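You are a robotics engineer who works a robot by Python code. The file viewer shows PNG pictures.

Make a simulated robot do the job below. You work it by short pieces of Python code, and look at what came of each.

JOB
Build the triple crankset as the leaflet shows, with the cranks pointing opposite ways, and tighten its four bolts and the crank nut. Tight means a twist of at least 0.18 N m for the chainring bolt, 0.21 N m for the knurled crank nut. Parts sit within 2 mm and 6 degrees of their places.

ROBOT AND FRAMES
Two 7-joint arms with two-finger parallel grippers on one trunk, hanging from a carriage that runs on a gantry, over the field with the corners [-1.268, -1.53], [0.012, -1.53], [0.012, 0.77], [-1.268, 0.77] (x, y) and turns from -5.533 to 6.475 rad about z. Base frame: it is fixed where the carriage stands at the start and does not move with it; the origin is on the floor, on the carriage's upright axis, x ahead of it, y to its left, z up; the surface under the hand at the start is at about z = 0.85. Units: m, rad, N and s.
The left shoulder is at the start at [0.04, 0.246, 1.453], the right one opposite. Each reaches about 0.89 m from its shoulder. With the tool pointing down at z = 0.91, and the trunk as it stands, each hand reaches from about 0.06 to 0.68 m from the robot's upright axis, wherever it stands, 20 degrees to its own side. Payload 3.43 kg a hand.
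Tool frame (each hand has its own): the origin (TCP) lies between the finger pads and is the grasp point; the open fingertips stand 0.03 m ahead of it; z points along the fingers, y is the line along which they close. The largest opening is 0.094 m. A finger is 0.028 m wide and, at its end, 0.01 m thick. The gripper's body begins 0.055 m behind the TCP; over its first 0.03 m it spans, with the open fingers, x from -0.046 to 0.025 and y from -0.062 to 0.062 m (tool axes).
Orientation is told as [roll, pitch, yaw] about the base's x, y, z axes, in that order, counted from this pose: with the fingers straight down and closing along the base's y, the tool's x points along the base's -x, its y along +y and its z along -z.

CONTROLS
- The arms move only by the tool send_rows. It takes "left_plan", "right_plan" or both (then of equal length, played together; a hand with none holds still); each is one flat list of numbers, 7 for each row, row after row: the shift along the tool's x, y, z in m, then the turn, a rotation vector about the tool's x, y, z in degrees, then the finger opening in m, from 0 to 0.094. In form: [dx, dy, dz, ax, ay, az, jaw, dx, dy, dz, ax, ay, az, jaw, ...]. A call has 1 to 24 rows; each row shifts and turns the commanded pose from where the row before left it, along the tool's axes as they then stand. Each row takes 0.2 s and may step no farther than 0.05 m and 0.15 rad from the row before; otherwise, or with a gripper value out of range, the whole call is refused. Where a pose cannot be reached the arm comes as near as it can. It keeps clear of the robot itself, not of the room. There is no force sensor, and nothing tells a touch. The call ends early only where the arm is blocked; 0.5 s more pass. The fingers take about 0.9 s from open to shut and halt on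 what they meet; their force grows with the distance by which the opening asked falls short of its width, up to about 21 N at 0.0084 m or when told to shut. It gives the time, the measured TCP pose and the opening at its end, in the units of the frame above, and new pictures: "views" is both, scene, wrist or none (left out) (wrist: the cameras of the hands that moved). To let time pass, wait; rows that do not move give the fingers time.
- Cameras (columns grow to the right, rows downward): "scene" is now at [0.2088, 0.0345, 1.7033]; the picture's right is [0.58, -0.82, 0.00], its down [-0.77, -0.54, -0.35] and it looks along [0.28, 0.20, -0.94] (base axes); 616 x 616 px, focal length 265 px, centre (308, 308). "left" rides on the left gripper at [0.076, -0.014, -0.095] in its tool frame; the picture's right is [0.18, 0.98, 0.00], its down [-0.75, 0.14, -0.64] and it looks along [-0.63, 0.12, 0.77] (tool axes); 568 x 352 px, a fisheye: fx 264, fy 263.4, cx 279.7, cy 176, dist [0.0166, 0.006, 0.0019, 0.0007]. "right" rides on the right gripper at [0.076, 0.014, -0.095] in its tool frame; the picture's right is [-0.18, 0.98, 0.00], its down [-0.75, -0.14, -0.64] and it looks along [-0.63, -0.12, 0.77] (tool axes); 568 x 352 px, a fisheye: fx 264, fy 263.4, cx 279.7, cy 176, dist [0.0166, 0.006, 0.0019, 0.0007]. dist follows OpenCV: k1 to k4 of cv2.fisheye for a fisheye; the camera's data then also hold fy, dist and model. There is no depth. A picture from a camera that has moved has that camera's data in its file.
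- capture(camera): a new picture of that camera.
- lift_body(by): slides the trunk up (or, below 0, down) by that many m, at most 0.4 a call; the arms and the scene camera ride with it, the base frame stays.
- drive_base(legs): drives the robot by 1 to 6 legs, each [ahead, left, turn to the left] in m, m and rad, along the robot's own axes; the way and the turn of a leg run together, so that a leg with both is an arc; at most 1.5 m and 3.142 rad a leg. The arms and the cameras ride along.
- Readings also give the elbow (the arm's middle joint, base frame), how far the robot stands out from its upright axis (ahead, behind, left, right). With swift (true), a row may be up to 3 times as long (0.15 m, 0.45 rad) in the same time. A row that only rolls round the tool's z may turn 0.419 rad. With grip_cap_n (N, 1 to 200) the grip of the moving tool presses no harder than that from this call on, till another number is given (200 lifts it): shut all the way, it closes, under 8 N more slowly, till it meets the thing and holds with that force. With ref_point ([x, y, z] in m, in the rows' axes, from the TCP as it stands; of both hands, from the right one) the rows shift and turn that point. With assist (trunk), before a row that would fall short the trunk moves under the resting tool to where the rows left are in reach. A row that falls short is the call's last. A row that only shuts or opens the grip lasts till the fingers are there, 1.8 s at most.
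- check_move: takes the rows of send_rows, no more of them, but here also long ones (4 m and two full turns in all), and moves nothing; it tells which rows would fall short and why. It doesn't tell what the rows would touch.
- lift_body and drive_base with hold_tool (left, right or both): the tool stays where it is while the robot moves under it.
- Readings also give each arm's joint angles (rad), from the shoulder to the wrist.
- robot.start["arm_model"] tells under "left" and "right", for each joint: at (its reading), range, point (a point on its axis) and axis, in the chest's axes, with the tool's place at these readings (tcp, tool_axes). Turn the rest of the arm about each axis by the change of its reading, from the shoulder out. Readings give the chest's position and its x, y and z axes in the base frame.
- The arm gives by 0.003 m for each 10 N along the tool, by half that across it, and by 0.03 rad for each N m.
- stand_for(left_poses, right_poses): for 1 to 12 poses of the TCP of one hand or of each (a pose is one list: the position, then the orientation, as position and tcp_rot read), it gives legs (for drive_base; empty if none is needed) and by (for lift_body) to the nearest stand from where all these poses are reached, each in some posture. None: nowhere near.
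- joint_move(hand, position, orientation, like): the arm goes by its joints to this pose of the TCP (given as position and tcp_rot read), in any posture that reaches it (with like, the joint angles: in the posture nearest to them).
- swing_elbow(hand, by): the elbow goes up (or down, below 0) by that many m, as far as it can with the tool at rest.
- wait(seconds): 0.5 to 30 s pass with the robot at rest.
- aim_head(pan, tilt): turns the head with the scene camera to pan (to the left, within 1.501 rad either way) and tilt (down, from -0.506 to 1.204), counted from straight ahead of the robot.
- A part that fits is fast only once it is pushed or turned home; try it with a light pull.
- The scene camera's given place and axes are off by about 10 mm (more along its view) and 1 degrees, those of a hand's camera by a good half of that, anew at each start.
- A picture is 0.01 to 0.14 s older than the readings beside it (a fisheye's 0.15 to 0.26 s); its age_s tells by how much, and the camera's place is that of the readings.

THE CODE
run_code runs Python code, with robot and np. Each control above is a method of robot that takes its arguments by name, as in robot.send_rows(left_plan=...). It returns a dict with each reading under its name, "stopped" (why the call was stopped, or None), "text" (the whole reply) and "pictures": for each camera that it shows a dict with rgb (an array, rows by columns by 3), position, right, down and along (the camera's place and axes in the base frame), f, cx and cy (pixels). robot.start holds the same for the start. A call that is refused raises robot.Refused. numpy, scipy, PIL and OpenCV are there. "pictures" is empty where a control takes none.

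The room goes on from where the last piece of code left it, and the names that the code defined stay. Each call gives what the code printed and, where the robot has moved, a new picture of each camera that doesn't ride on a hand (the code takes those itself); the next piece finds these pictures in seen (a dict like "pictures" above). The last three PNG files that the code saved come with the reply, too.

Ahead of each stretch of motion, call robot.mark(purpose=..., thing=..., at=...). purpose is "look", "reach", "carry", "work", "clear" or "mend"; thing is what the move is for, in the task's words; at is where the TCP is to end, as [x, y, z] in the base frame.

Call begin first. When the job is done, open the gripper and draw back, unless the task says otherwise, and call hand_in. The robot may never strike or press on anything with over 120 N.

Request:
begin()

```text
The code runs in /workdir/runs/start0.
time: 0.0
left_position: [0.4861, 0.446, 1.1994]
left_tcp_rot: [-0.001, 0.0, 0.003]
left_width: 0.0939
left_joint angles: [-0.838, 2.244, 0.471, 1.676, -1.045, 0.38, 2.204]
left_elbow: [0.2254, 0.5017, 1.5793]
right_position: [0.6362, -0.0834, 1.1679]
right_tcp_rot: [0.001, 0.0, 0.001]
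right_width: 0.094
right_joint angles: [0.815, -0.211, -0.126, 1.124, -0.136, -1.962, 0.367]
right_elbow: [0.3019, -0.1692, 1.2497]
trunk travel left (down, up): [-0.766, 0.015]
robot x, y, heading: [-0.0013, -0.001, 0.002]
stands out: [0.686, 0.094, 0.584, 0.314]
chest position: [-0.0006, -0.0004, 1.4534]
chest axes: [[1.0, 0.0, 0.0], [0.0, 1.0, 0.0], [0.0, 0.0, 1.0]]
head pan, tilt: [0.616, 1.218]
at 0 s; pictures: scene
```

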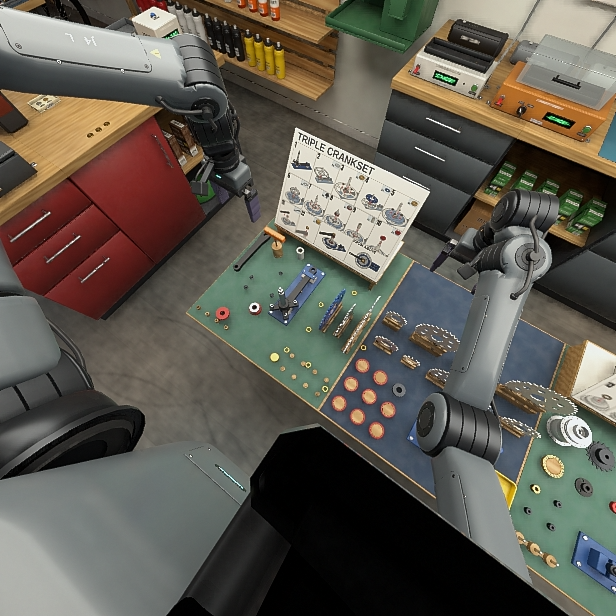

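```python
import json
from PIL import Image
print(robot.start.keys())
for k,v in robot.start.items():
    if k not in('pictures','text'): print(k,v)
pics={}
for c in ['scene','left','right']:
    r=robot.capture(camera=c)
    p=r['pictures'][c]
    pics[c]=p
    print(c,{k:v for k,v in p.items() if k!='rgb'},p['rgb'].shape)
    Image.fromarray(p['rgb']).resize((p['rgb'].shape[1]*2,p['rgb'].shape[0]*2),Image.LANCZOS).save(f'{c}0.png')
```

```text
dict_keys(['stopped', 'text', 'time', 'left_position', 'left_tcp_rot', 'left_width', 'left_joint angles', 'left_elbow', 'right_position', 'right_tcp_rot', 'right_width', 'right_joint angles', 'right_elbow', 'trunk travel left (down, up)', 'robot x, y, heading', 'stands out', 'chest position', 'chest axes', 'head pan, tilt', 'pictures', 'arm_model'])
stopped None
time 0.0
left_position [0.4861, 0.446, 1.1994]
left_tcp_rot [-0.001, 0.0, 0.003]
left_width 0.0939
left_joint angles [-0.838, 2.244, 0.471, 1.676, -1.045, 0.38, 2.204]
left_elbow [0.2254, 0.5017, 1.5793]
right_position [0.6362, -0.0834, 1.1679]
right_tcp_rot [0.001, 0.0, 0.001]
right_width 0.094
right_joint angles [0.815, -0.211, -0.126, 1.124, -0.136, -1.962, 0.367]
right_elbow [0.3019, -0.1692, 1.2497]
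trunk travel left (down, up) [-0.766, 0.015]
robot x, y, heading [-0.0013, -0.001, 0.002]
stands out [0.686, 0.094, 0.584, 0.314]
chest position [-0.0006, -0.0004, 1.4534]
chest axes [[1.0, 0.0, 0.0], [0.0, 1.0, 0.0], [0.0, 0.0, 1.0]]
head pan, tilt [0.616, 1.218]
arm_model {'left': {'at': [-0.83723, 2.24397, 0.47106, 1.67499, -1.0458, 0.37996, 2.20487], 'range': [[-1.15192, 2.96706], [-0.40143, 2.56563], [-2.56563, 2.56563], [0.03491, 2.51327], [-1.46608, 1.46608], [-2.00713, 2.00713], [-3.00197, 3.00197]], 'point': [[0.04, 0.1732, 0.0], [0.04, 0.2462, 0.0], [0.0871, 0.3256, 0.0424], [0.2238, 0.5022, 0.1282], [0.4695, 0.4229, 0.0081], [0.4867, 0.4463, -0.0645], [0.4867, 0.4463, -0.1195]], 'axis': [[0.0, -1.0, 0.0], [0.6696, 0.0, -0.7428], [-0.4631, -0.7819, -0.4174], [-0.2136, 0.5555, -0.8036], [-0.55, -0.7482, -0.371], [-0.8057, 0.5924, -0.0002], [-0.0002, 0.0, 1.0]], 'slides': [False, False, False, False, False, False, False], 'tcp': [0.4867, 0.4463, -0.2545], 'tool_axes': [[-1.0, -0.0001, -0.0002], [-0.0001, 1.0, 0.0], [0.0002, 0.0, -1.0]]}, 'right': {'at': [0.81472, -0.21188, -0.12566, 1.12452, -0.13666, -1.96227, 0.36687], 'range': [[-1.15192, 2.96706], [-0.40143, 2.56563], [-2.56563, 2.56563], [0.03491, 2.51327], [-1.46608, 1.46608], [-2.00713, 2.00713], [-3.00197, 3.00197]], 'point': [[0.04, -0.1732, 0.0], [0.04, -0.2462, 0.0], [0.1123, -0.2248, -0.0681], [0.3017, -0.1711, -0.2041], [0.5686, -0.1098, -0.126], [0.636, -0.0839, -0.0962], [0.636, -0.0839, -0.1512]], 'axis': [[0.0, -1.0, 0.0], [-0.686, 0.0, -0.7276], [0.7113, 0.2104, -0.6707], [0.2379, -0.9699, -0.052], [0.3562, 0.1369, -0.9243], [0.3587, -0.9334, 0.0], [0.0001, 0.0, -1.0]], 'slides': [False, False, False, False, False, False, False], 'tcp': [0.636, -0.0839, -0.2862], 'tool_axes': [[-1.0, 0.0, -0.0001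], [0.0, 1.0, 0.0], [0.0001, 0.0, -1.0]]}}
scene {'position': array([0.2088, 0.0345, 1.7033]), 'right': array([ 0.5775, -0.8164,  0.    ]), 'down': array([-0.7661, -0.542 , -0.3454]), 'along': array([ 0.2819,  0.1995, -0.9385]), 'f': 265.1, 'cx': 308.0, 'cy': 308.0, 'age_s': 0.104} (616, 616, 3)
left {'position': array([0.4098, 0.4315, 1.2937]), 'right': array([-1.838e-01,  9.830e-01, -8.000e-04]), 'down': array([0.7546, 0.1416, 0.6409]), 'along': array([ 0.63  ,  0.1171, -0.7677]), 'f': 264.0, 'cx': 279.7, 'cy': 176.0, 'fy': 263.4, 'dist': array([0.0166, 0.006 , 0.0019, 0.0007]), 'model': 'fisheye', 'age_s': 0.172} (352, 568, 3)
right {'position': array([ 0.5605, -0.0674,  1.2633]), 'right': array([ 0.1841,  0.9829, -0.0012]), 'down': array([ 0.7536, -0.1404,  0.6422]), 'along': array([ 0.631 , -0.1192, -0.7666]), 'f': 264.0, 'cx': 279.7, 'cy': 176.0, 'fy': 263.4, 'dist': array([0.0166, 0.006 , 0.0019, 0.0007]), 'model': 'fisheye', 'age_s': 0.206} (352, 568, 3)
at 0 s; pictures: scene0.png, left0.png, right0.png
```

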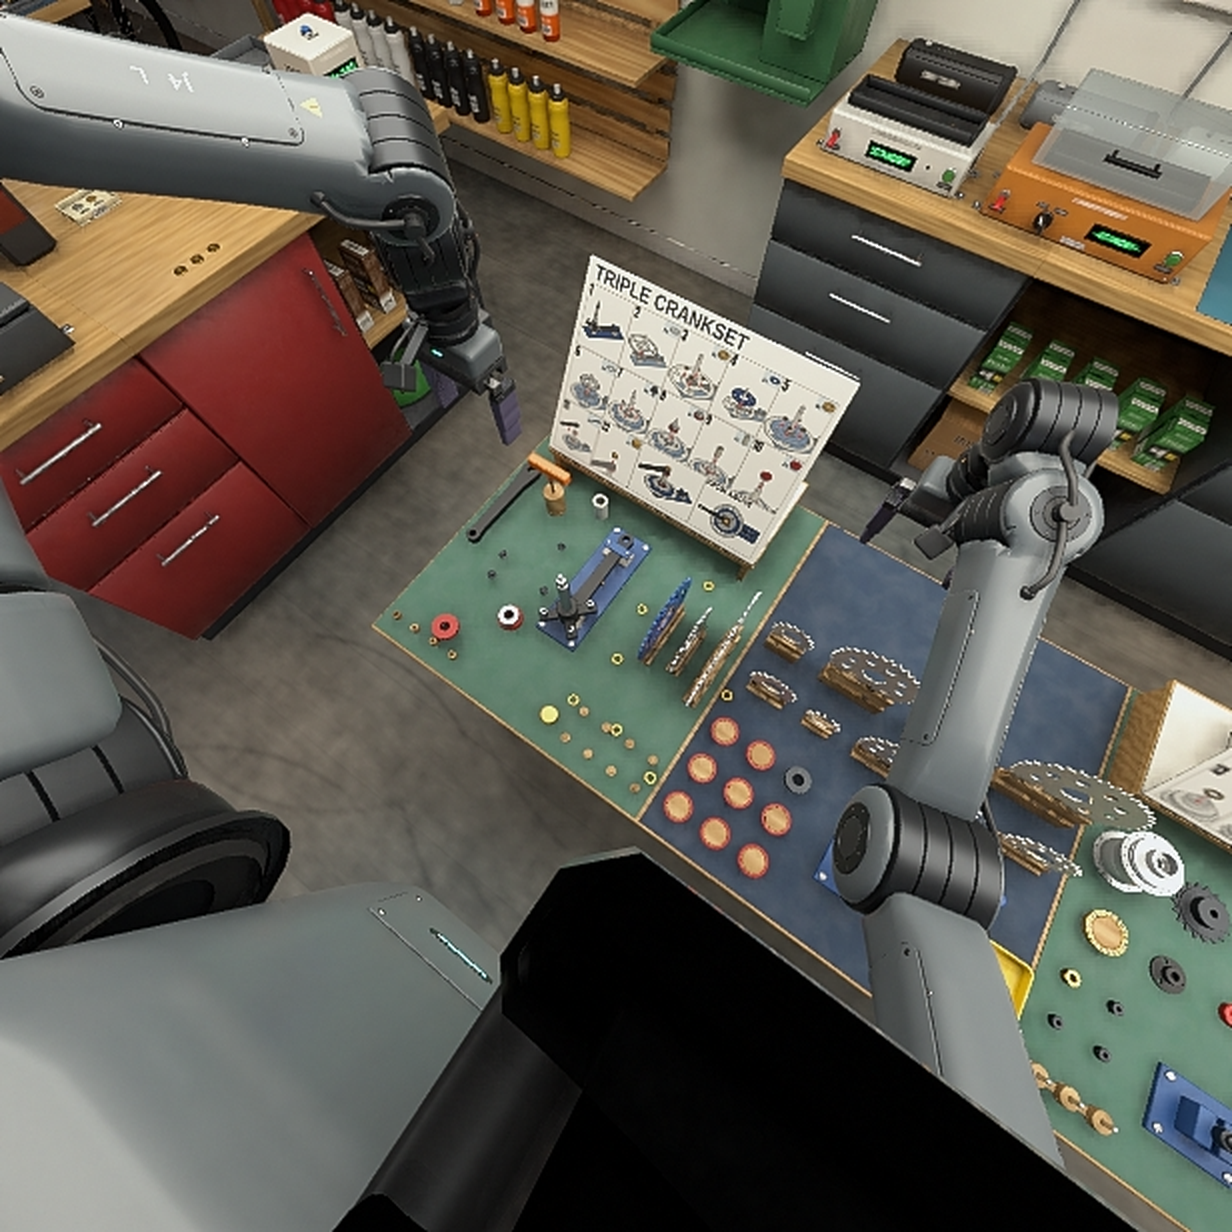

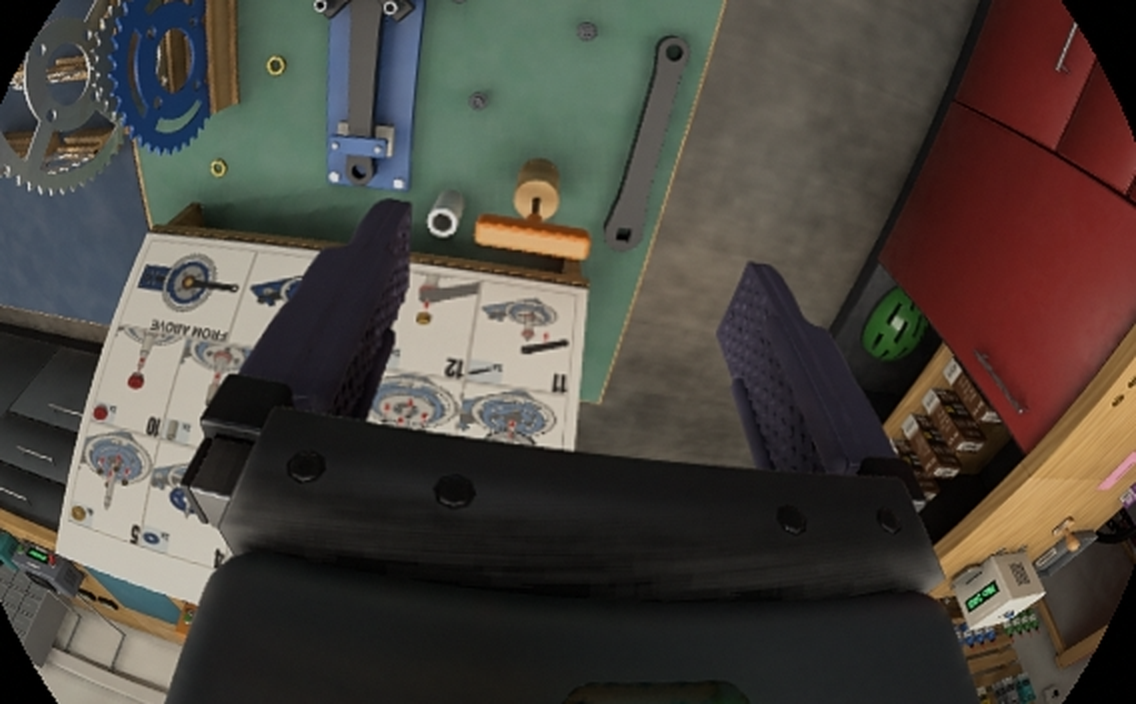

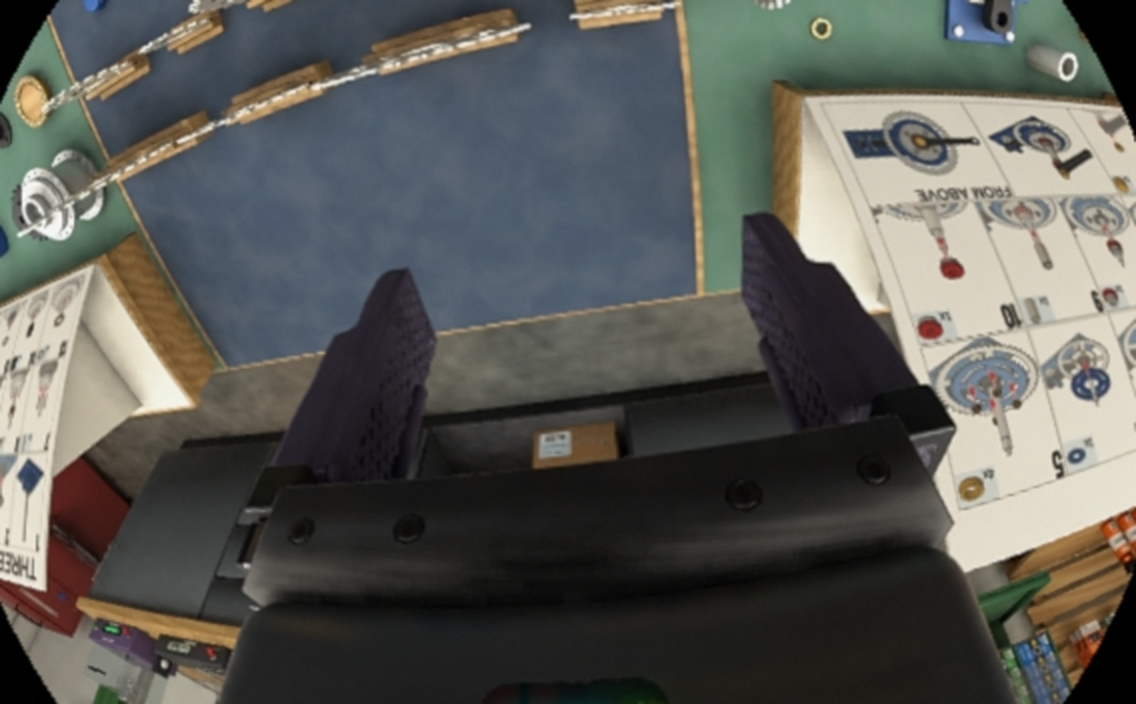

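```python
def crop(p,box,s,name,rot=False):
    im=Image.fromarray(p['rgb'] if isinstance(p,dict) else p).crop(box)
    im=im.resize((int(im.width*s),int(im.height*s)),Image.BICUBIC)
    if rot: im=im.rotate(180)
    im.save(name)
crop(pics['scene'],(265,120,440,295),7,'a.png')
crop(pics['scene'],(180,215,400,420),6,'b.png')
crop(pics['left'],(0,0,380,310),3.5,'c.png',True)
```

```text
at 0 s; pictures: a.png, b.png, c.png
```

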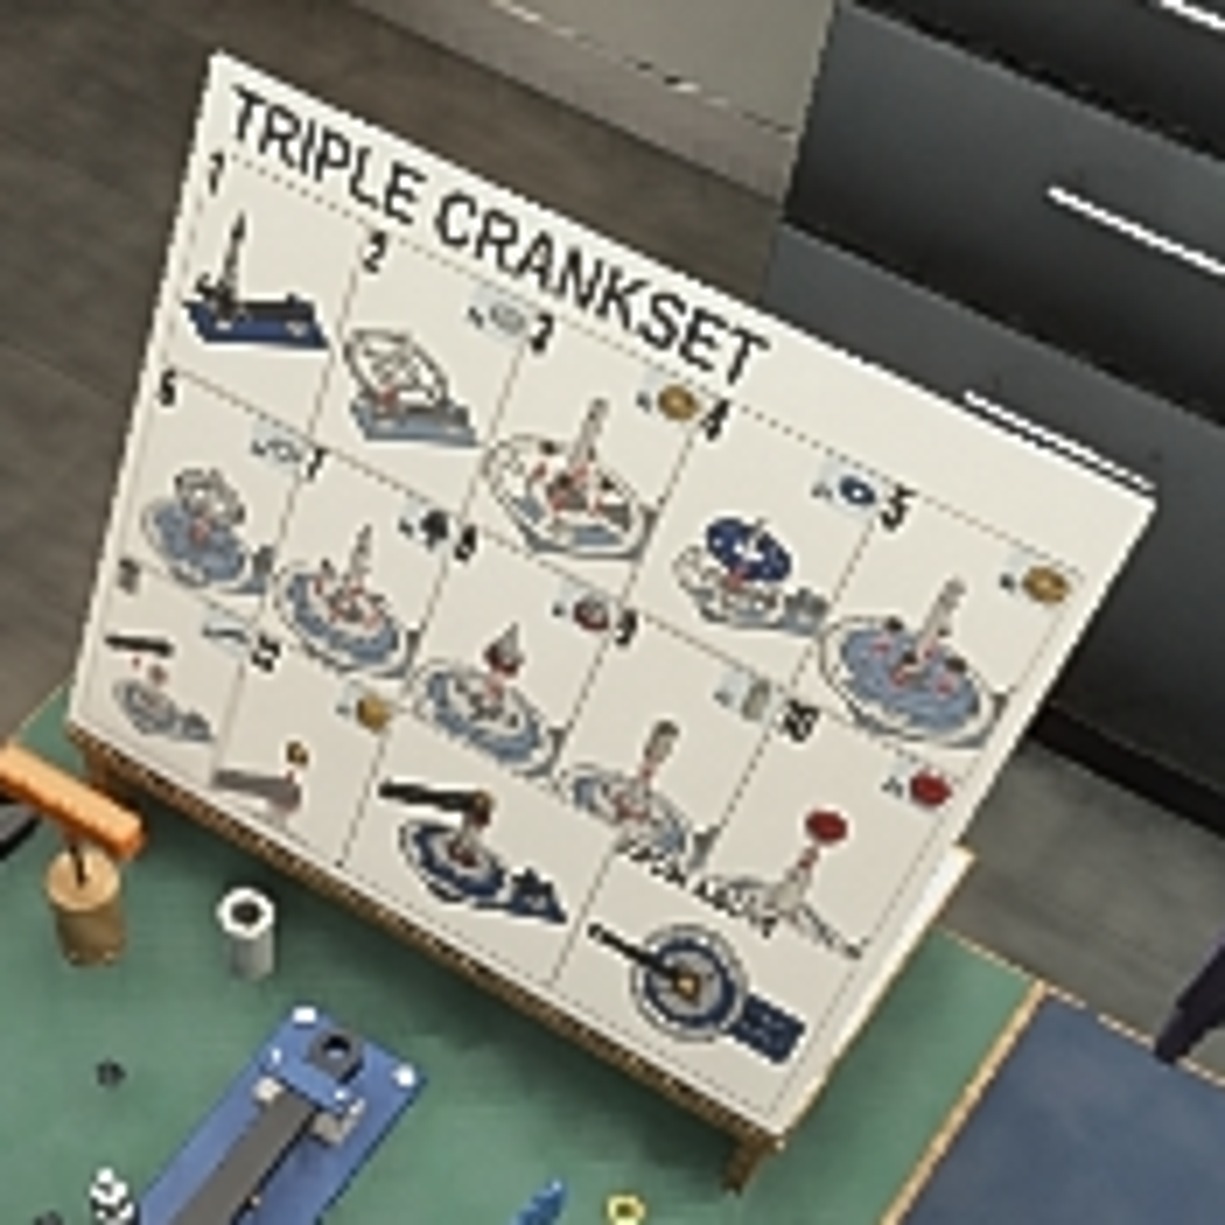

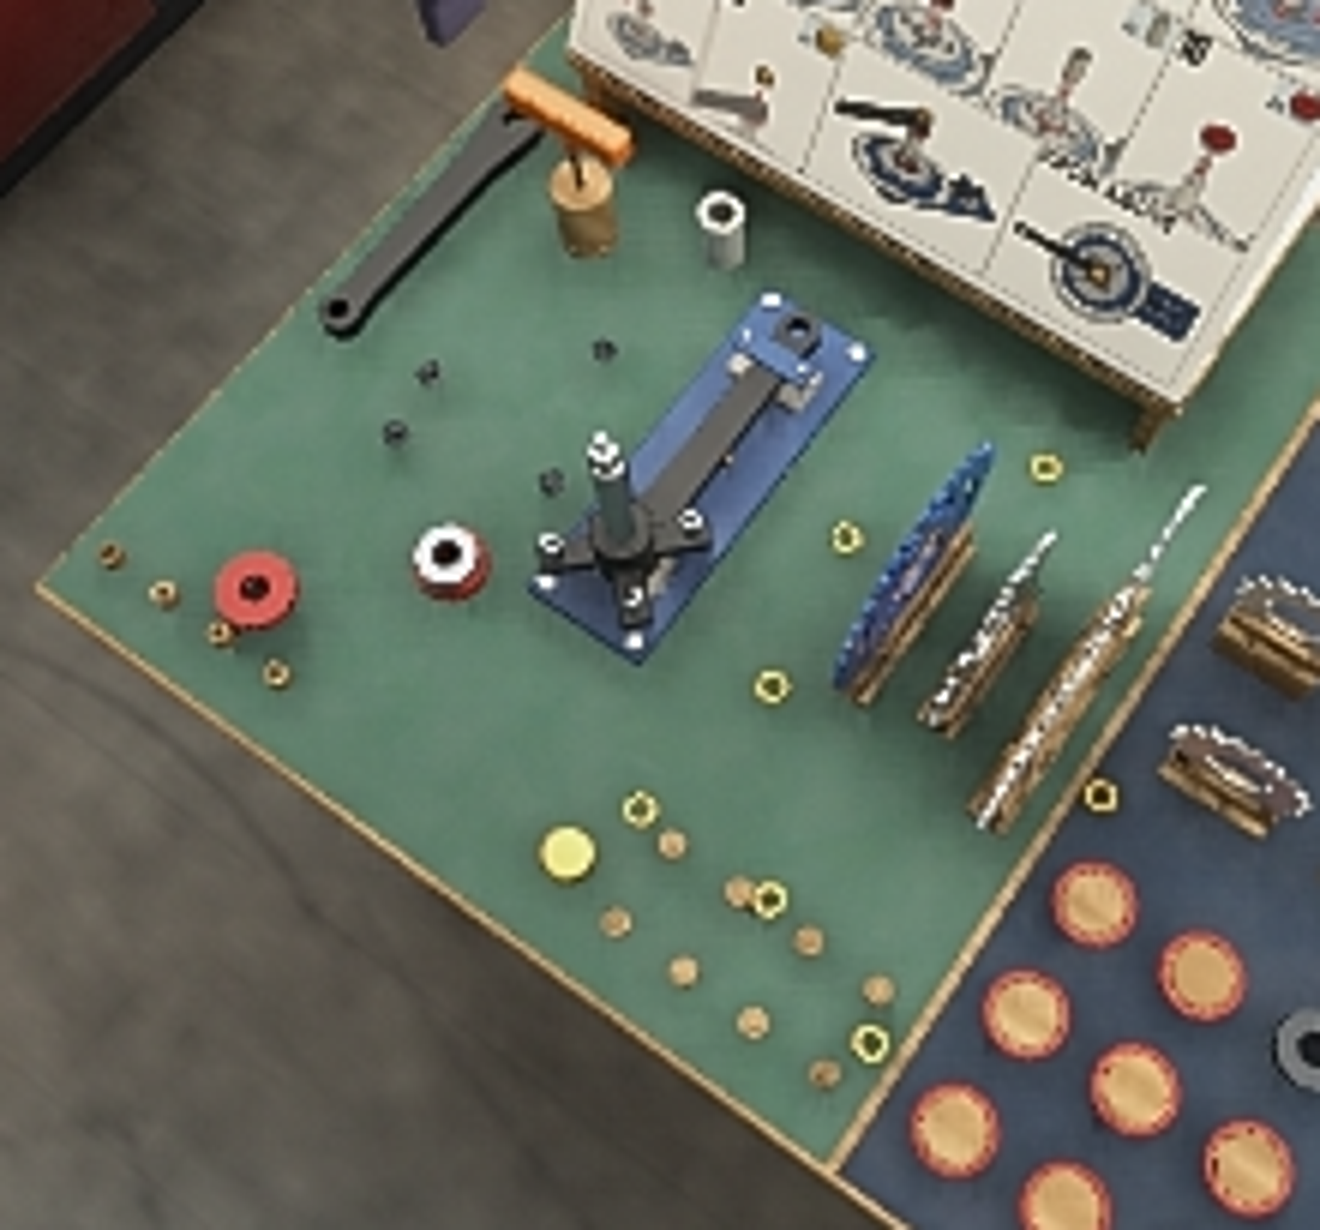

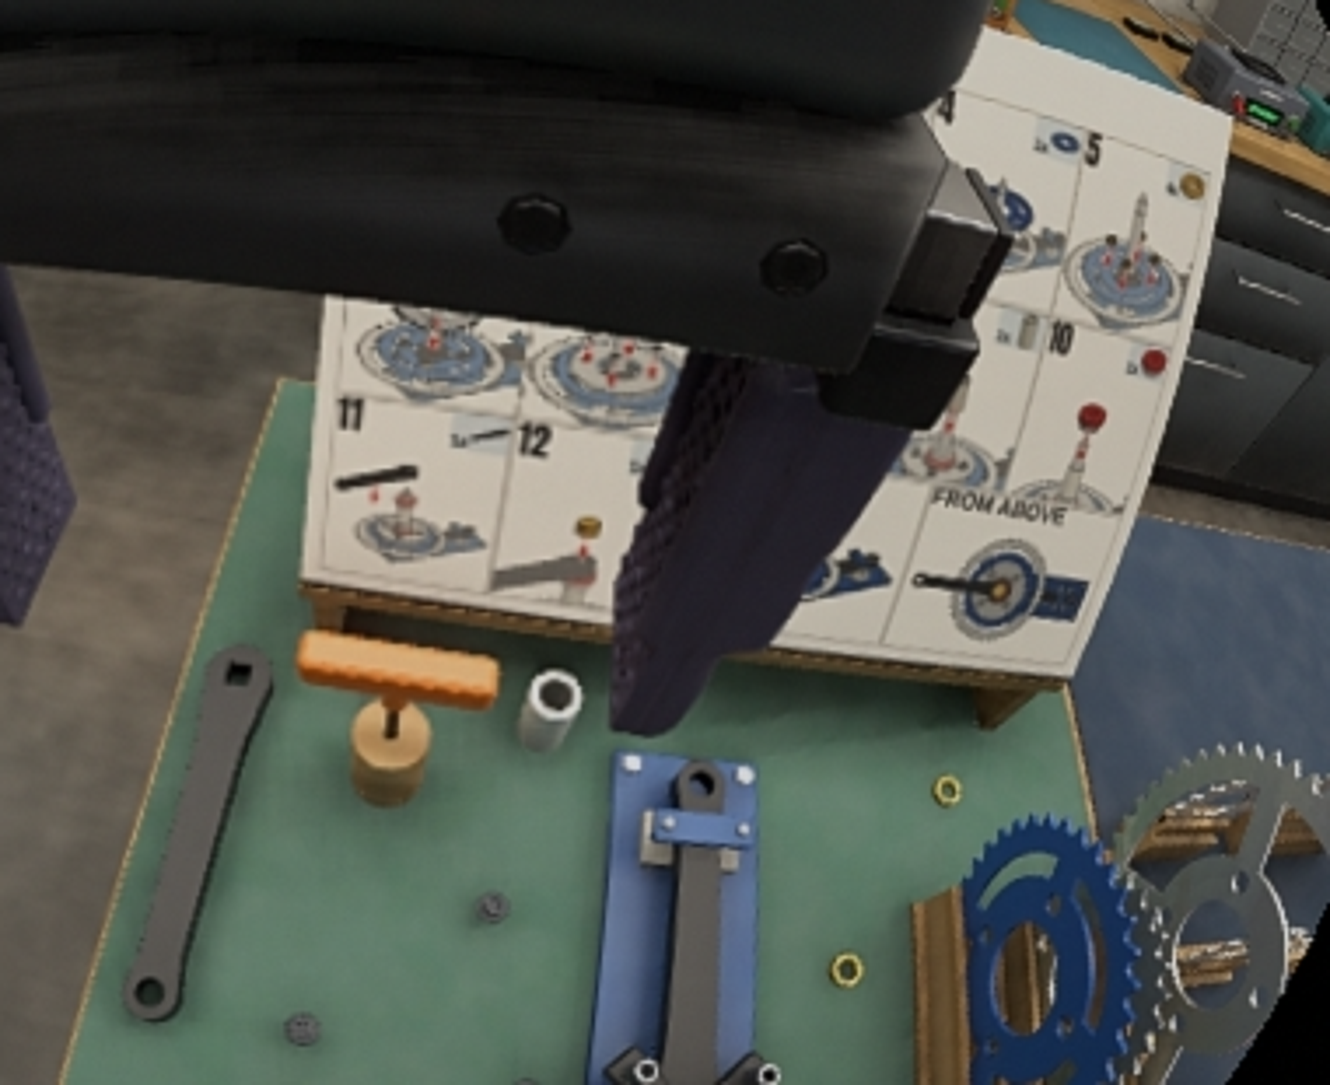

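```python
import cv2, pickle
from scipy.spatial.transform import Rotation as Rot
np.set_printoptions(precision=4,suppress=True,linewidth=160)
def camR(p): 
    M=np.array([p['right'],p['down'],p['along']]).T
    U,S,Vt=np.linalg.svd(M); return U@Vt
def proj(p,X):
    X=np.atleast_2d(np.array(X,float)); Y=(X-p['position'])@camR(p)
    if p.get('model')=='fisheye':
        r=np.hypot(Y[:,0],Y[:,1]); th=np.arctan2(r,Y[:,2]); k=p['dist']
        td=th*(1+k[0]*th**2+k[1]*th**4+k[2]*th**6+k[3]*th**8)
        s=td/np.maximum(r,1e-12)
        return np.c_[p['f']*Y[:,0]*s+p['cx'],p['fy']*Y[:,1]*s+p['cy']]
    return np.c_[p['f']*Y[:,0]/Y[:,2]+p['cx'],p['f']*Y[:,1]/Y[:,2]+p['cy']]
def ray(p,uv):
    uv=np.atleast_2d(np.array(uv,float))
    if p.get('model')=='fisheye':
        a=(uv[:,0]-p['cx'])/p['f']; b=(uv[:,1]-p['cy'])/p['fy']; td=np.hypot(a,b); k=p['dist']; th=td.copy()
        for i in range(12):
            th=td/(1+k[0]*th**2+k[1]*th**4+k[2]*th**6+k[3]*th**8)
        s=np.sin(th)/np.maximum(td,1e-12)
        d=np.c_[a*s,b*s,np.cos(th)]
    else:
        d=np.c_[(uv[:,0]-p['cx'])/p['f'],(uv[:,1]-p['cy'])/p['f'],np.ones(len(uv))]
        d/=np.linalg.norm(d,axis=1)[:,None]
    return d@camR(p).T
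def onz(p,uv,z):
    d=ray(p,uv); t=(z-p['position'][2])/d[:,2]
    return p['position']+d*t[:,None]
def tri(obs):
    A=np.zeros((3,3));b=np.zeros(3)
    for p,uv in obs:
        d=ray(p,uv)[0]; M=np.eye(3)-np.outer(d,d); A+=M; b+=M@p['position']
    X=np.linalg.solve(A,b)
    return X,[np.round(proj(p,X)[0]-np.array(uv),2) for p,uv in obs]
S=pics['scene']
def b2s(u,v): return (180+(u+.5)/6-.5,215+(v+.5)/6-.5)
for n,(u,v) in dict(corner_nl=(38,588),corner_nr=(830,1170),sp1=(1046,467),sp2=(846,537),sp3=(772,686),sp4=(640,808),sp5=(770,899),sp6=(869,1043),sp7=(1101,795),nut=(568,854),b1=(604,350),b2=(429,372),b3=(395,433),b4=(552,482),cupR=(257,590),cupS=(450,560),sleeve=(725,255),keyholder=(588,240),crankend=(338,310),fx1=(545,582),fx2=(635,640),fx3=(770,300),fx4=(857,352),rackB0=(850,700),rackB1=(970,550),rackS0=(935,730),rackS1=(1035,615),rackL0=(985,825),rackL1=(1140,625)).items():
    print(n,onz(S,b2s(u,v),0.85)[0])
def topdown(p,z,x0,x1,y0,y1,res=0.0005):
    xs=np.arange(x1,x0,-res); ys=np.arange(y1,y0,-res)
    X,Y=np.meshgrid(xs,ys,indexing='ij')
    P=np.c_[X.ravel(),Y.ravel(),np.full(X.size,z)]
    uv=proj(p,P).astype(np.float32)
    return cv2.remap(p['rgb'],uv[:,0].reshape(X.shape),uv[:,1].reshape(X.shape),cv2.INTER_CUBIC)
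Image.fromarray(topdown(S,0.85,0.15,0.75,-0.05,0.65)).save('a.png')
Image.fromarray(topdown(pics['left'],0.85,0.15,0.75,-0.05,0.65)).save('b.png')
```

```text
corner_nl [0.2113 0.5459 0.85  ]
corner_nr [0.2167 0.0036 0.85  ]
sp1 [0.6056 0.1181 0.85  ]
sp2 [0.502  0.1888 0.85  ]
sp3 [0.405  0.1723 0.85  ]
sp4 [0.308  0.1911 0.85  ]
sp5 [0.3089 0.1057 0.85  ]
sp6 [0.2786 0.0218 0.85  ]
sp7 [ 0.458  -0.0087  0.85  ]
nut [0.2659 0.2077 0.85  ]
b1 [0.5174 0.3754 0.85  ]
b2 [0.4453 0.4519 0.85  ]
b3 [0.4027 0.4427 0.85  ]
b4 [0.4314 0.3479 0.85  ]
cupR [0.2822 0.4436 0.85  ]
cupS [0.3596 0.3656 0.85  ]
sleeve [0.6125 0.3544 0.85  ]
keyholder [0.5722 0.4296 0.85  ]
crankend [0.4458 0.5237 0.85  ]
fx1 [0.3804 0.3131 0.85  ]
fx2 [0.3824 0.2505 0.85  ]
fx3 [0.6028 0.3136 0.85  ]
fx4 [0.6041 0.2505 0.85  ]
rackB0 [0.4234 0.1324 0.85  ]
rackB1 [0.5364 0.1263 0.85  ]
rackS0 [0.4363 0.0846 0.85  ]
rackS1 [0.5246 0.075  0.85  ]
rackL0 [0.4079 0.0339 0.85  ]
rackL1 [0.5537 0.0236 0.85  ]
at 0 s; pictures: a.png, b.png
```

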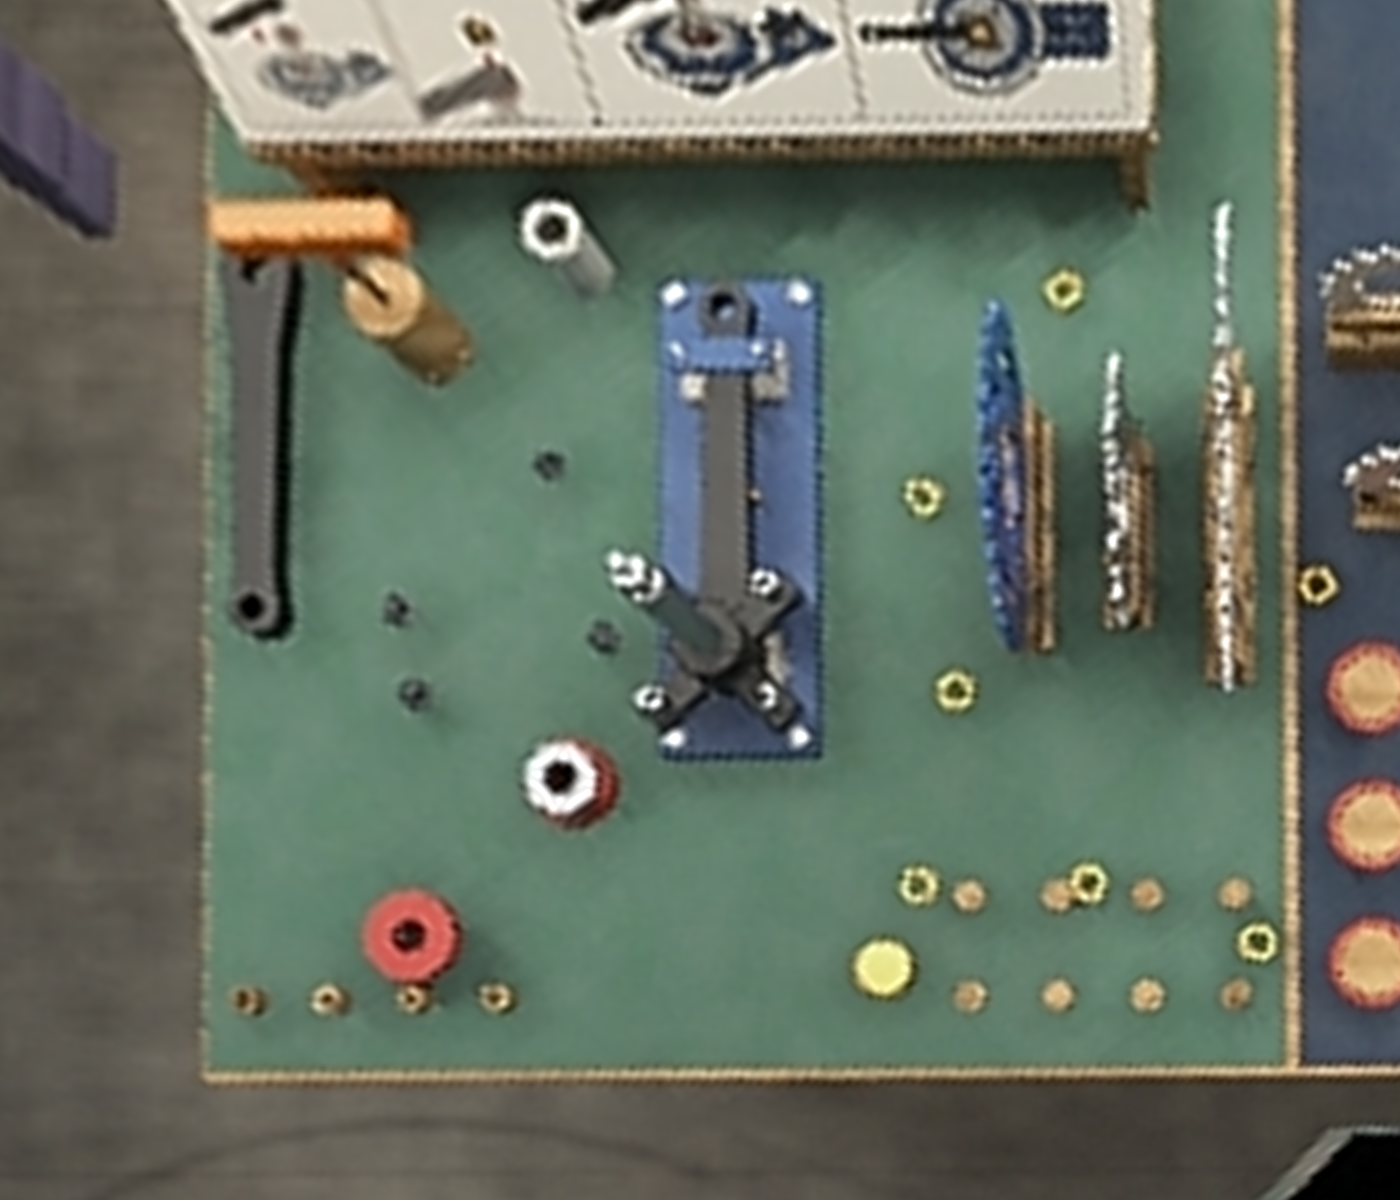

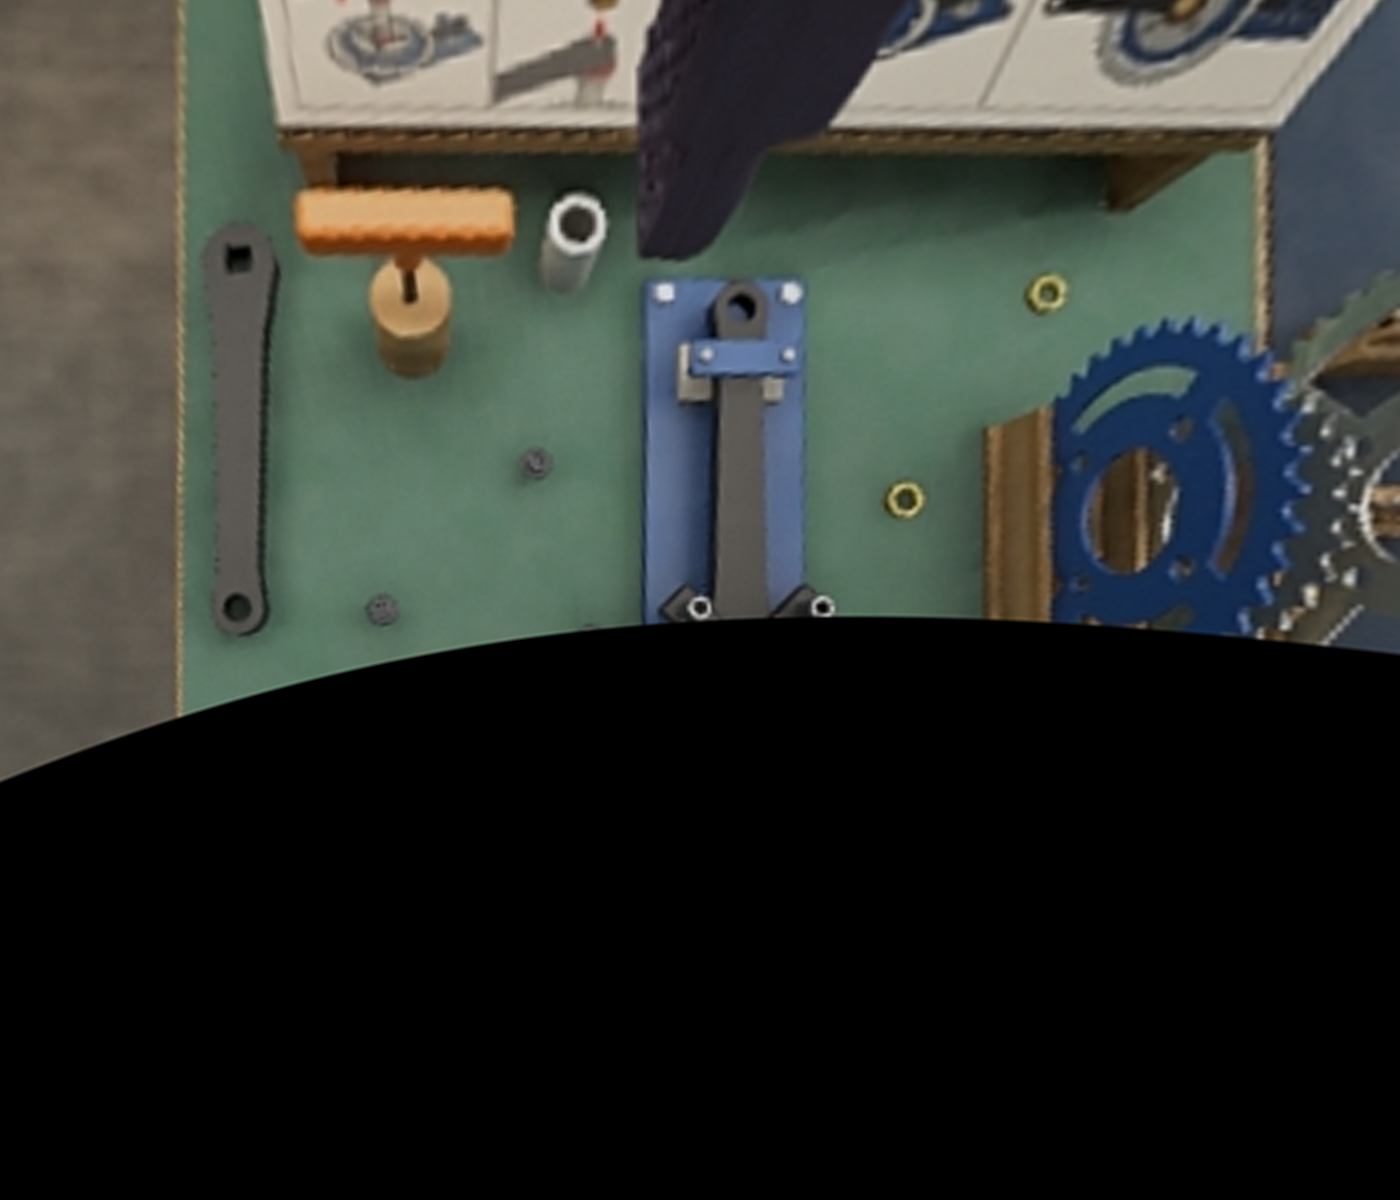

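```python
L=pics['left'];Rr=pics['right']
def a2s(u,v): return (265+(u+.5)/7-.5,120+(v+.5)/7-.5)
def h(u,v): return ((u+.5)/2-.5,(v+.5)/2-.5)
def c2l(u,v): return ((1330-1-u+.5)/3.5-.5,(1085-1-v+.5)/3.5-.5)
print('leaf TR',tri([(S,a2s(1155,512)),(L,c2l(1232,118))]))
print('leaf BR',tri([(S,a2s(783,1135)),(L,c2l(1073,677)),(Rr,h(805,97))]))
print('leaf BL',tri([(S,a2s(68,720)),(L,c2l(302,578))]))
print('fx3',tri([(S,b2s(770,300)),(L,c2l(631,764))]))
print('fx4',tri([(S,b2s(857,352)),(L,c2l(745,774)),(Rr,h(958,32))]))
print('sleeve top',tri([(S,b2s(721,211)),(L,c2l(556,693)),(Rr,h(1068,66))]))
print('sp1',tri([(S,b2s(1046,467)),(L,c2l(946,790)),(Rr,h(821,28))]))
print('sp2',tri([(S,b2s(846,537)),(L,c2l(846,970))]))
print('stud FR',tri([(S,b2s(690,520)),(L,c2l(768,1074))]))
print('crank hole',tri([(S,b2s(797,327)),(L,c2l(700,781))]))
print('key handle',tri([(S,b2s(570,108)),(L,c2l(399,657))]))
print('loose crank hole',tri([(S,b2s(338,310)),(L,c2l(150,992))]))
crop(S,(280,270,320,310),24,'a.png')
crop(L,(130,0,330,130),6,'b.png',True)
```

```text
leaf TR (array([0.7948, 0.0751, 1.1787]), [array([ 0.02, -0.12]), array([-0.04, -0.16])])
leaf BR (array([0.647 , 0.0758, 0.9223]), [array([-1.17, -0.81]), array([-0.43,  2.5 ]), array([-3.85, -3.32])])
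leaf BL (array([0.655 , 0.5012, 0.898 ]), [array([ 0.18, -0.56]), array([ 0.  , -1.17])])
fx3 (array([0.6066, 0.3163, 0.8419]), [array([ 0., -0.]), array([ 0.  , -0.01])])
fx4 (array([0.6065, 0.2548, 0.8535]), [array([-0.54, -1.57]), array([-0.47,  1.91]), array([-3.07, -4.07])])
sleeve top (array([0.6229, 0.3657, 0.8863]), [array([-0.45, -1.67]), array([-0.85,  1.26]), array([-2.36, -3.53])])
sp1 (array([0.6092, 0.1236, 0.8467]), [array([-0.96, -1.21]), array([-0.36,  1.94]), array([-3.6 , -3.22])])
sp2 (array([0.5042, 0.1912, 0.8381]), [array([-0.35,  0.36]), array([-0.28,  0.93])])
stud FR (array([0.4449, 0.257 , 0.8919]), [array([-0.35,  0.29]), array([-0.38,  0.92])])
crank hole (array([0.5909, 0.2853, 0.8648]), [array([ 0.07, -0.1 ]), array([ 0.04, -0.23])])
key handle (array([0.5927, 0.4441, 0.9499]), [array([ 0.11, -0.22]), array([ 0.06, -0.55])])
loose crank hole (array([0.4491, 0.5342, 0.8332]), [array([-0.42,  0.16]), array([-0.66,  0.66])])
at 0 s; pictures: a.png, b.png
```

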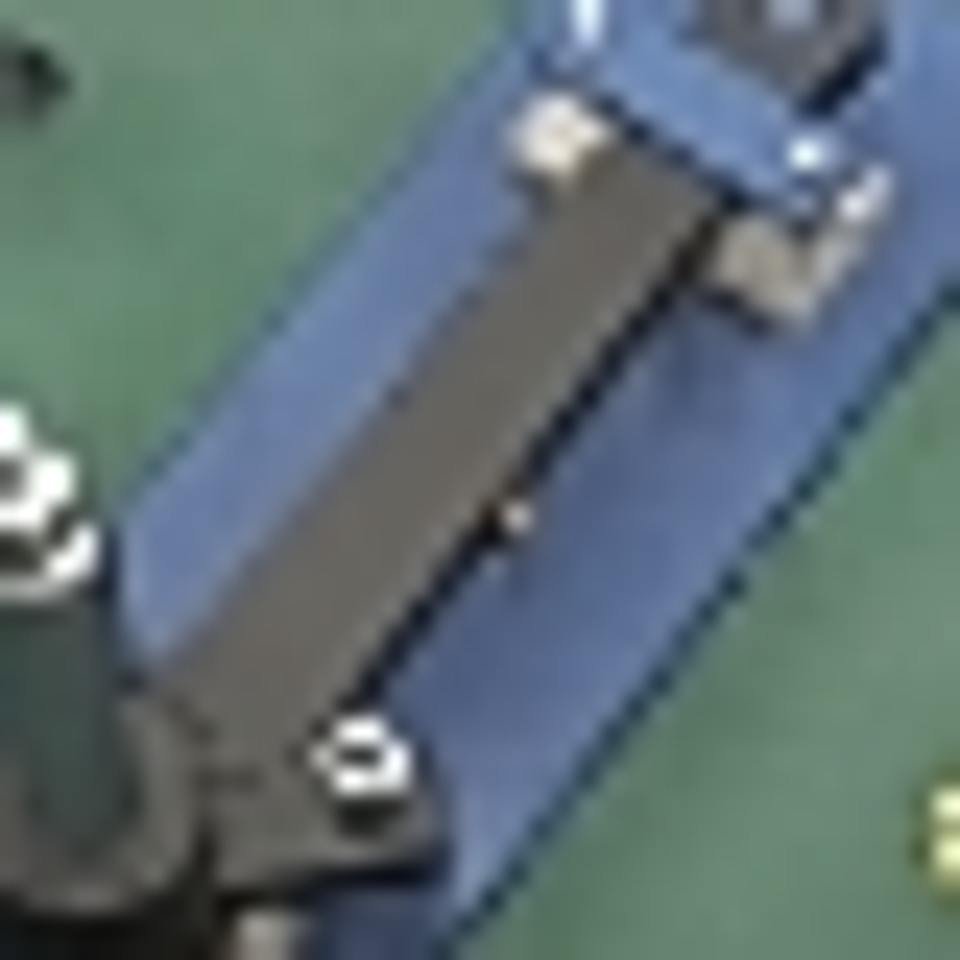

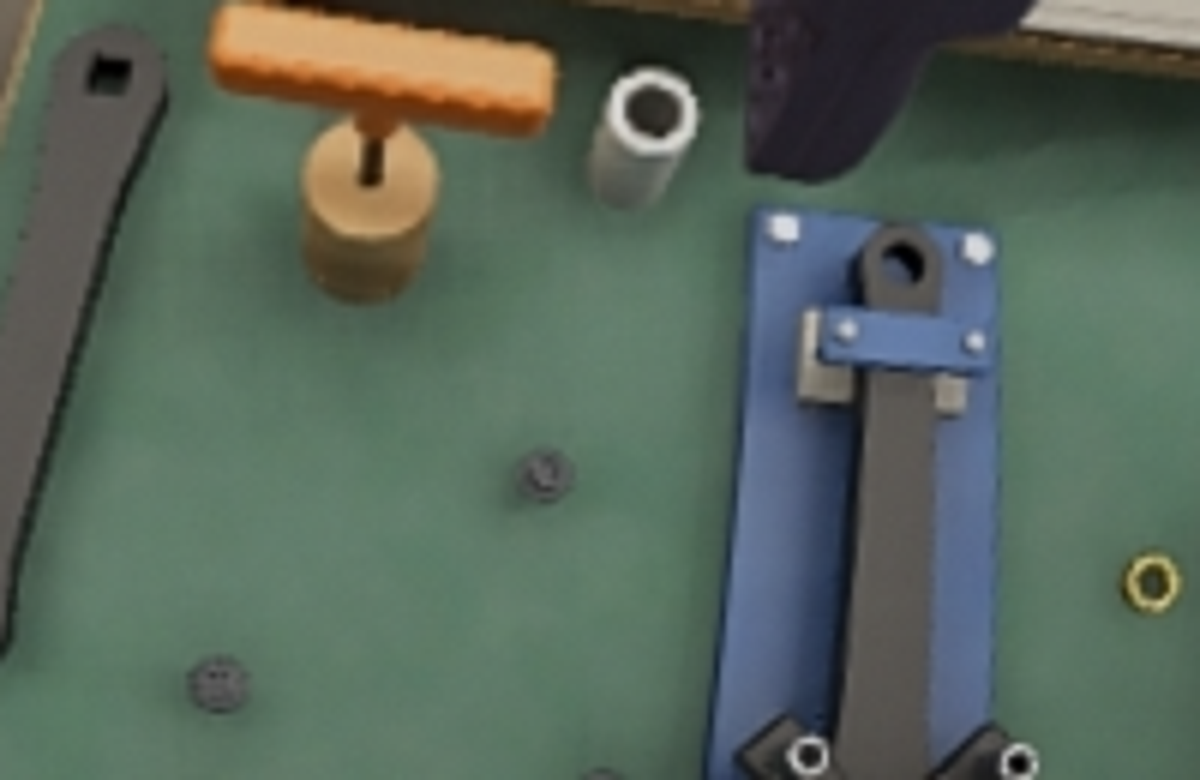

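```python
R0=np.diag([-1.,1,-1])
def rpy2R(r): return Rot.from_euler('xyz',r).as_matrix()@R0
def R2rpy(R): return Rot.from_matrix(R@R0.T).as_euler('xyz')
def Rx(d): return Rot.from_euler('x',d,degrees=True).as_matrix()
def Ry(d): return Rot.from_euler('y',d,degrees=True).as_matrix()
def Rz(d): return Rot.from_euler('z',d,degrees=True).as_matrix()
AM=robot.start['arm_model']
def fk(hand,q,full=False):
    m=AM[hand]; T=np.eye(4); pts=[]
    for i in range(7):
        a=np.array(m['axis'][i]); a=a/np.linalg.norm(a); p=np.array(m['point'][i])
        pts.append(T[:3,:3]@p+T[:3,3])
        Ri=Rot.from_rotvec(a*(q[i]-m['at'][i])).as_matrix(); Ti=np.eye(4); Ti[:3,:3]=Ri; Ti[:3,3]=p-Ri@p
        T=T@Ti
    P=T[:3,:3]@np.array(m['tcp'])+T[:3,3]; R=T[:3,:3]@np.array(m['tool_axes']).T
    return (P,R,np.array(pts)) if full else (P,R)
from scipy.optimize import least_squares
def ik(hand,P,R,q0,chest,w=0.02):
    rg=np.array(AM[hand]['range']); q0=np.clip(q0,rg[:,0]+1e-3,rg[:,1]-1e-3)
    def f(q):
        p,r=fk(hand,q); return np.r_[(p+chest-P)*10,Rot.from_matrix(r@R.T).as_rotvec()*2,w*(q-q0)]
    s=least_squares(f,q0,bounds=(rg[:,0],rg[:,1])); return s.x,np.linalg.norm(s.fun[:3])/10,np.linalg.norm(s.fun[3:6])/2
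def ikall(hand,P,R,chest,n=12):
    rg=np.array(AM[hand]['range']); out=[]; rs=np.random.RandomState(0)
    for i in range(n):
        q,e,a=ik(hand,P,R,rs.uniform(rg[:,0],rg[:,1]),chest,0.002)
        if e<1e-3 and a<1e-2: out.append(q)
    return out
for uv in [(158,108),(0,222),(100,318)]: print(onz(S,uv,0.9), onz(S,uv,0.0))
ch=np.array([0,0.27,1.453])
for hand,P,R in [('right',[0.48,0.03,1.03],R0),('right',[0.31,0.285,0.91],Ry(-80)@Rz(90)@R0),('right',[0.31,0.285,0.91],Ry(-80)@Rz(-90)@R0),('left',[0.31,0.285,0.91],Ry(-80)@Rz(90)@R0),('left',[0.31,0.285,0.91],Ry(-80)@Rz(-90)@R0)]:
    print(hand,P,R[:,2],R[:,0])
    for q in ikall(hand,np.array(P),R,ch): print('   ',q,fk(hand,q,True)[2][3]+ch)
```

```text
[[0.8406 1.3028 0.9   ]] [[1.5484 2.7238 0.    ]]
[[0.0722 1.3213 0.9   ]] [[-0.0808  2.763   0.    ]]
[[0.0399 0.7264 0.9   ]] [[-0.1494  1.5017  0.    ]]
right [0.48, 0.03, 1.03] [ 0.  0. -1.] [-1.  0.  0.]
    [ 0.2041 -0.139   0.1945  1.7265 -0.4928 -1.9438  0.2988] [0.1382 0.0648 1.1298]
    [ 0.2804 -0.2629  0.4006  1.6755 -0.9268 -2.0071  0.545 ] [0.1591 0.1001 1.1435]
    [ 0.1838  0.0618 -0.1108  1.7418  0.2327 -1.9272 -0.1207] [0.1324 0.0064 1.126 ]
    [ 0.1764  0.0014 -0.0196  1.7461  0.0139 -1.9226  0.006 ] [0.1303 0.0239 1.1249]
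right [0.31, 0.285, 0.91] [ 0.9848  0.     -0.1736] [-0. -1. -0.]
    [-0.4422 -0.1421 -0.7508  1.304   0.7812  0.4612 -1.5247] [-0.0815  0.0929  1.1428]
    [-0.5647 -0.2751 -0.4887  1.3619  0.4187  0.5673 -1.7764] [-0.109   0.13    1.1661]
    [-0.2784 -0.0411 -1.048   1.2186  1.1033  0.2731 -1.2975] [-0.0376  0.0648  1.1243]
    [ 0.8503 -0.1974 -2.5656  1.3643 -0.3918 -1.952   1.3467] [0.2699 0.107  1.2164]
    [-0.6288 -0.4013 -0.2834  1.383   0.1053  0.6025 -1.9907] [-0.1171  0.1642  1.1858]
    [ 0.7555 -0.1539 -2.3827  1.2843 -0.8668 -2.0071  1.6772] [0.2509 0.0971 1.1962]
    [-0.6288 -0.4014 -0.2832  1.383   0.1051  0.6025 -1.9908] [-0.1171  0.1642  1.1858]
    [ 0.8105 -0.1736 -2.4795  1.3342 -0.6189 -1.9714  1.5036] [0.2625 0.1013 1.2075]
right [0.31, 0.285, 0.91] [ 0.9848  0.     -0.1736] [-0.  1. -0.]
    [ 0.7555 -0.1539 -2.3827  1.2844 -0.8667 -2.0071 -1.4645] [0.2509 0.097  1.1962]
    [ 0.8503 -0.1973 -2.5656  1.3644 -0.3919 -1.9521 -1.7948] [0.27   0.107  1.2164]
    [-0.6289 -0.4014 -0.2831  1.3831  0.105   0.6025  1.1507] [-0.1171  0.1642  1.1859]
    [ 0.7555 -0.1539 -2.3826  1.2844 -0.8669 -2.0071 -1.4643] [0.2509 0.097  1.1962]
    [-0.6289 -0.4014 -0.2831  1.3831  0.105   0.6025  1.1507] [-0.1171  0.1642  1.1859]
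    [ 0.7554 -0.1539 -2.3826  1.2843 -0.8669 -2.0071 -1.4643] [0.2509 0.097  1.1962]
left [0.31, 0.285, 0.91] [ 0.9848  0.     -0.1736] [-0. -1. -0.]
    [ 0.8185 -0.1065 -2.4724  1.3902 -0.6899 -2.0071 -1.556 ] [0.2678 0.4609 1.2064]
    [ 0.8639 -0.1364 -2.5656  1.4221 -0.4622 -1.9818 -1.708 ] [0.2765 0.4533 1.2167]
    [-0.6609 -0.4014 -0.1948  1.4478 -0.0096  0.5677  1.1218] [-0.1258  0.3783  1.1898]
    [ 0.8185 -0.1065 -2.4724  1.3902 -0.6899 -2.0071 -1.556 ] [0.2678 0.4609 1.2064]
    [-0.6609 -0.4014 -0.1948  1.4478 -0.0096  0.5677  1.1218] [-0.1258  0.3783  1.1898]
    [ 0.8185 -0.1065 -2.4724  1.3901 -0.6899 -2.0071 -1.556 ] [0.2678 0.4609 1.2064]
left [0.31, 0.285, 0.91] [ 0.9848  0.     -0.1736] [-0.  1. -0.]
    [-0.459  -0.0685 -0.7439  1.3752  0.7734  0.4273 -1.5002] [-0.0884  0.472   1.1411]
    [-0.5732 -0.198  -0.5024  1.4236  0.4502  0.5239 -1.7161] [-0.1155  0.4349  1.1615]
    [-0.2903  0.0423 -1.0467  1.2981  1.0956  0.2463 -1.2847] [-0.0421  0.5036  1.1231]
    [-0.6609 -0.4014 -0.195   1.4477 -0.0094  0.5677 -2.0197] [-0.1258  0.3783  1.1898]
    [-0.6609 -0.4014 -0.195   1.4477 -0.0094  0.5677 -2.0197] [-0.1258  0.3783  1.1898]
    [ 0.8184 -0.1066 -2.4723  1.39   -0.6901 -2.0071  1.5856] [0.2678 0.4609 1.2064]
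    [-0.6609 -0.4014 -0.195   1.4477 -0.0094  0.5677 -2.0197] [-0.1258  0.3783  1.1898]
    [ 0.8267 -0.1112 -2.488   1.3962 -0.6524 -2.002   1.5604] [0.2694 0.4597 1.2082]
at 0 s; pictures: none, as the robot has not moved
```

```python
ST={}
def upd(r):
    for k,v in r.items():
        if k not in ('pictures','text'): ST[k]=v
    return r
def show(r):
    for k in ['time','stopped','left_position','left_tcp_rot','left_width','left_joint angles','right_position','right_tcp_rot','right_width','right_joint angles','robot x, y, heading','chest position']:
        if k in r: print(k,r[k])
robot.mark(purpose='reach',thing='stand before the crankset fixture',at=[0.636,0.187,1.168])
r=upd(robot.drive_base(legs=[[0,0.27,0]],hold_tool='left'))
print(r['text'])
SHOTS=[]
def snap(c,name=None,s=2):
    r=robot.capture(camera=c); upd(r); p=dict(r['pictures'][c]); p['cam']=c
    if c!='scene':
        p['P']=np.array(r[c+'_position']); p['R']=rpy2R(r[c+'_tcp_rot']); p['w']=r[c+'_width']; p['q']=np.array(r[c+'_joint angles'])
    p['st']=dict(ST); p['id']=len(SHOTS); SHOTS.append(p)
    if name:
        im=Image.fromarray(p['rgb']); im=im.resize((int(im.width*s),int(im.height*s)),Image.BICUBIC)
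        if c!='scene': im=im.rotate(180)
        im.save(name)
    print('shot',p['id'],c)
    return p
a=snap('right','a.png',2.5); b=snap('left','b.png',2.5)
```

```text
time: 5.1
left_position: [0.4862, 0.4476, 1.1991]
left_tcp_rot: [0.0, -0.001, 0.002]
left_width: 0.0939
left_joint angles: [-1.031, 2.564, 0.84, 1.852, -1.052, 0.316, 2.763]
left_elbow: [0.3021, 0.6371, 1.587]
right_position: [0.6364, 0.1454, 1.1682]
right_tcp_rot: [0.0, 0.0, 0.003]
right_width: 0.094
right_joint angles: [0.817, -0.213, -0.126, 1.126, -0.136, -1.965, 0.367]
right_elbow: [0.3015, 0.0589, 1.2501]
trunk travel left (down, up): [-0.765, 0.016]
robot x, y, heading: [0.0014, 0.2218, 0.001]
stands out: [0.686, 0.094, 0.493, 0.314]
chest position: [-0.001, 0.2254, 1.4518]
chest axes: [[1.0, 0.0031, 0.0001], [-0.0031, 1.0, -0.0002], [-0.0001, 0.0002, 1.0]]
head pan, tilt: [0.616, 1.218]
cut short: leg 1
Traceback (most recent call last):
  File "code6", line 25, in <module>
    a=snap('right','a.png',2.5); b=snap('left','b.png',2.5)
  File "code6", line 17, in snap
    p['P']=np.array(r[c+'_position']); p['R']=rpy2R(r[c+'_tcp_rot']); p['w']=r[c+'_width']; p['q']=np.array(r[c+'_joint angles'])
                    ~^^^^^^^^^^^^^^^
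KeyError: 'right_position'
at 5 s; pictures: scene
```

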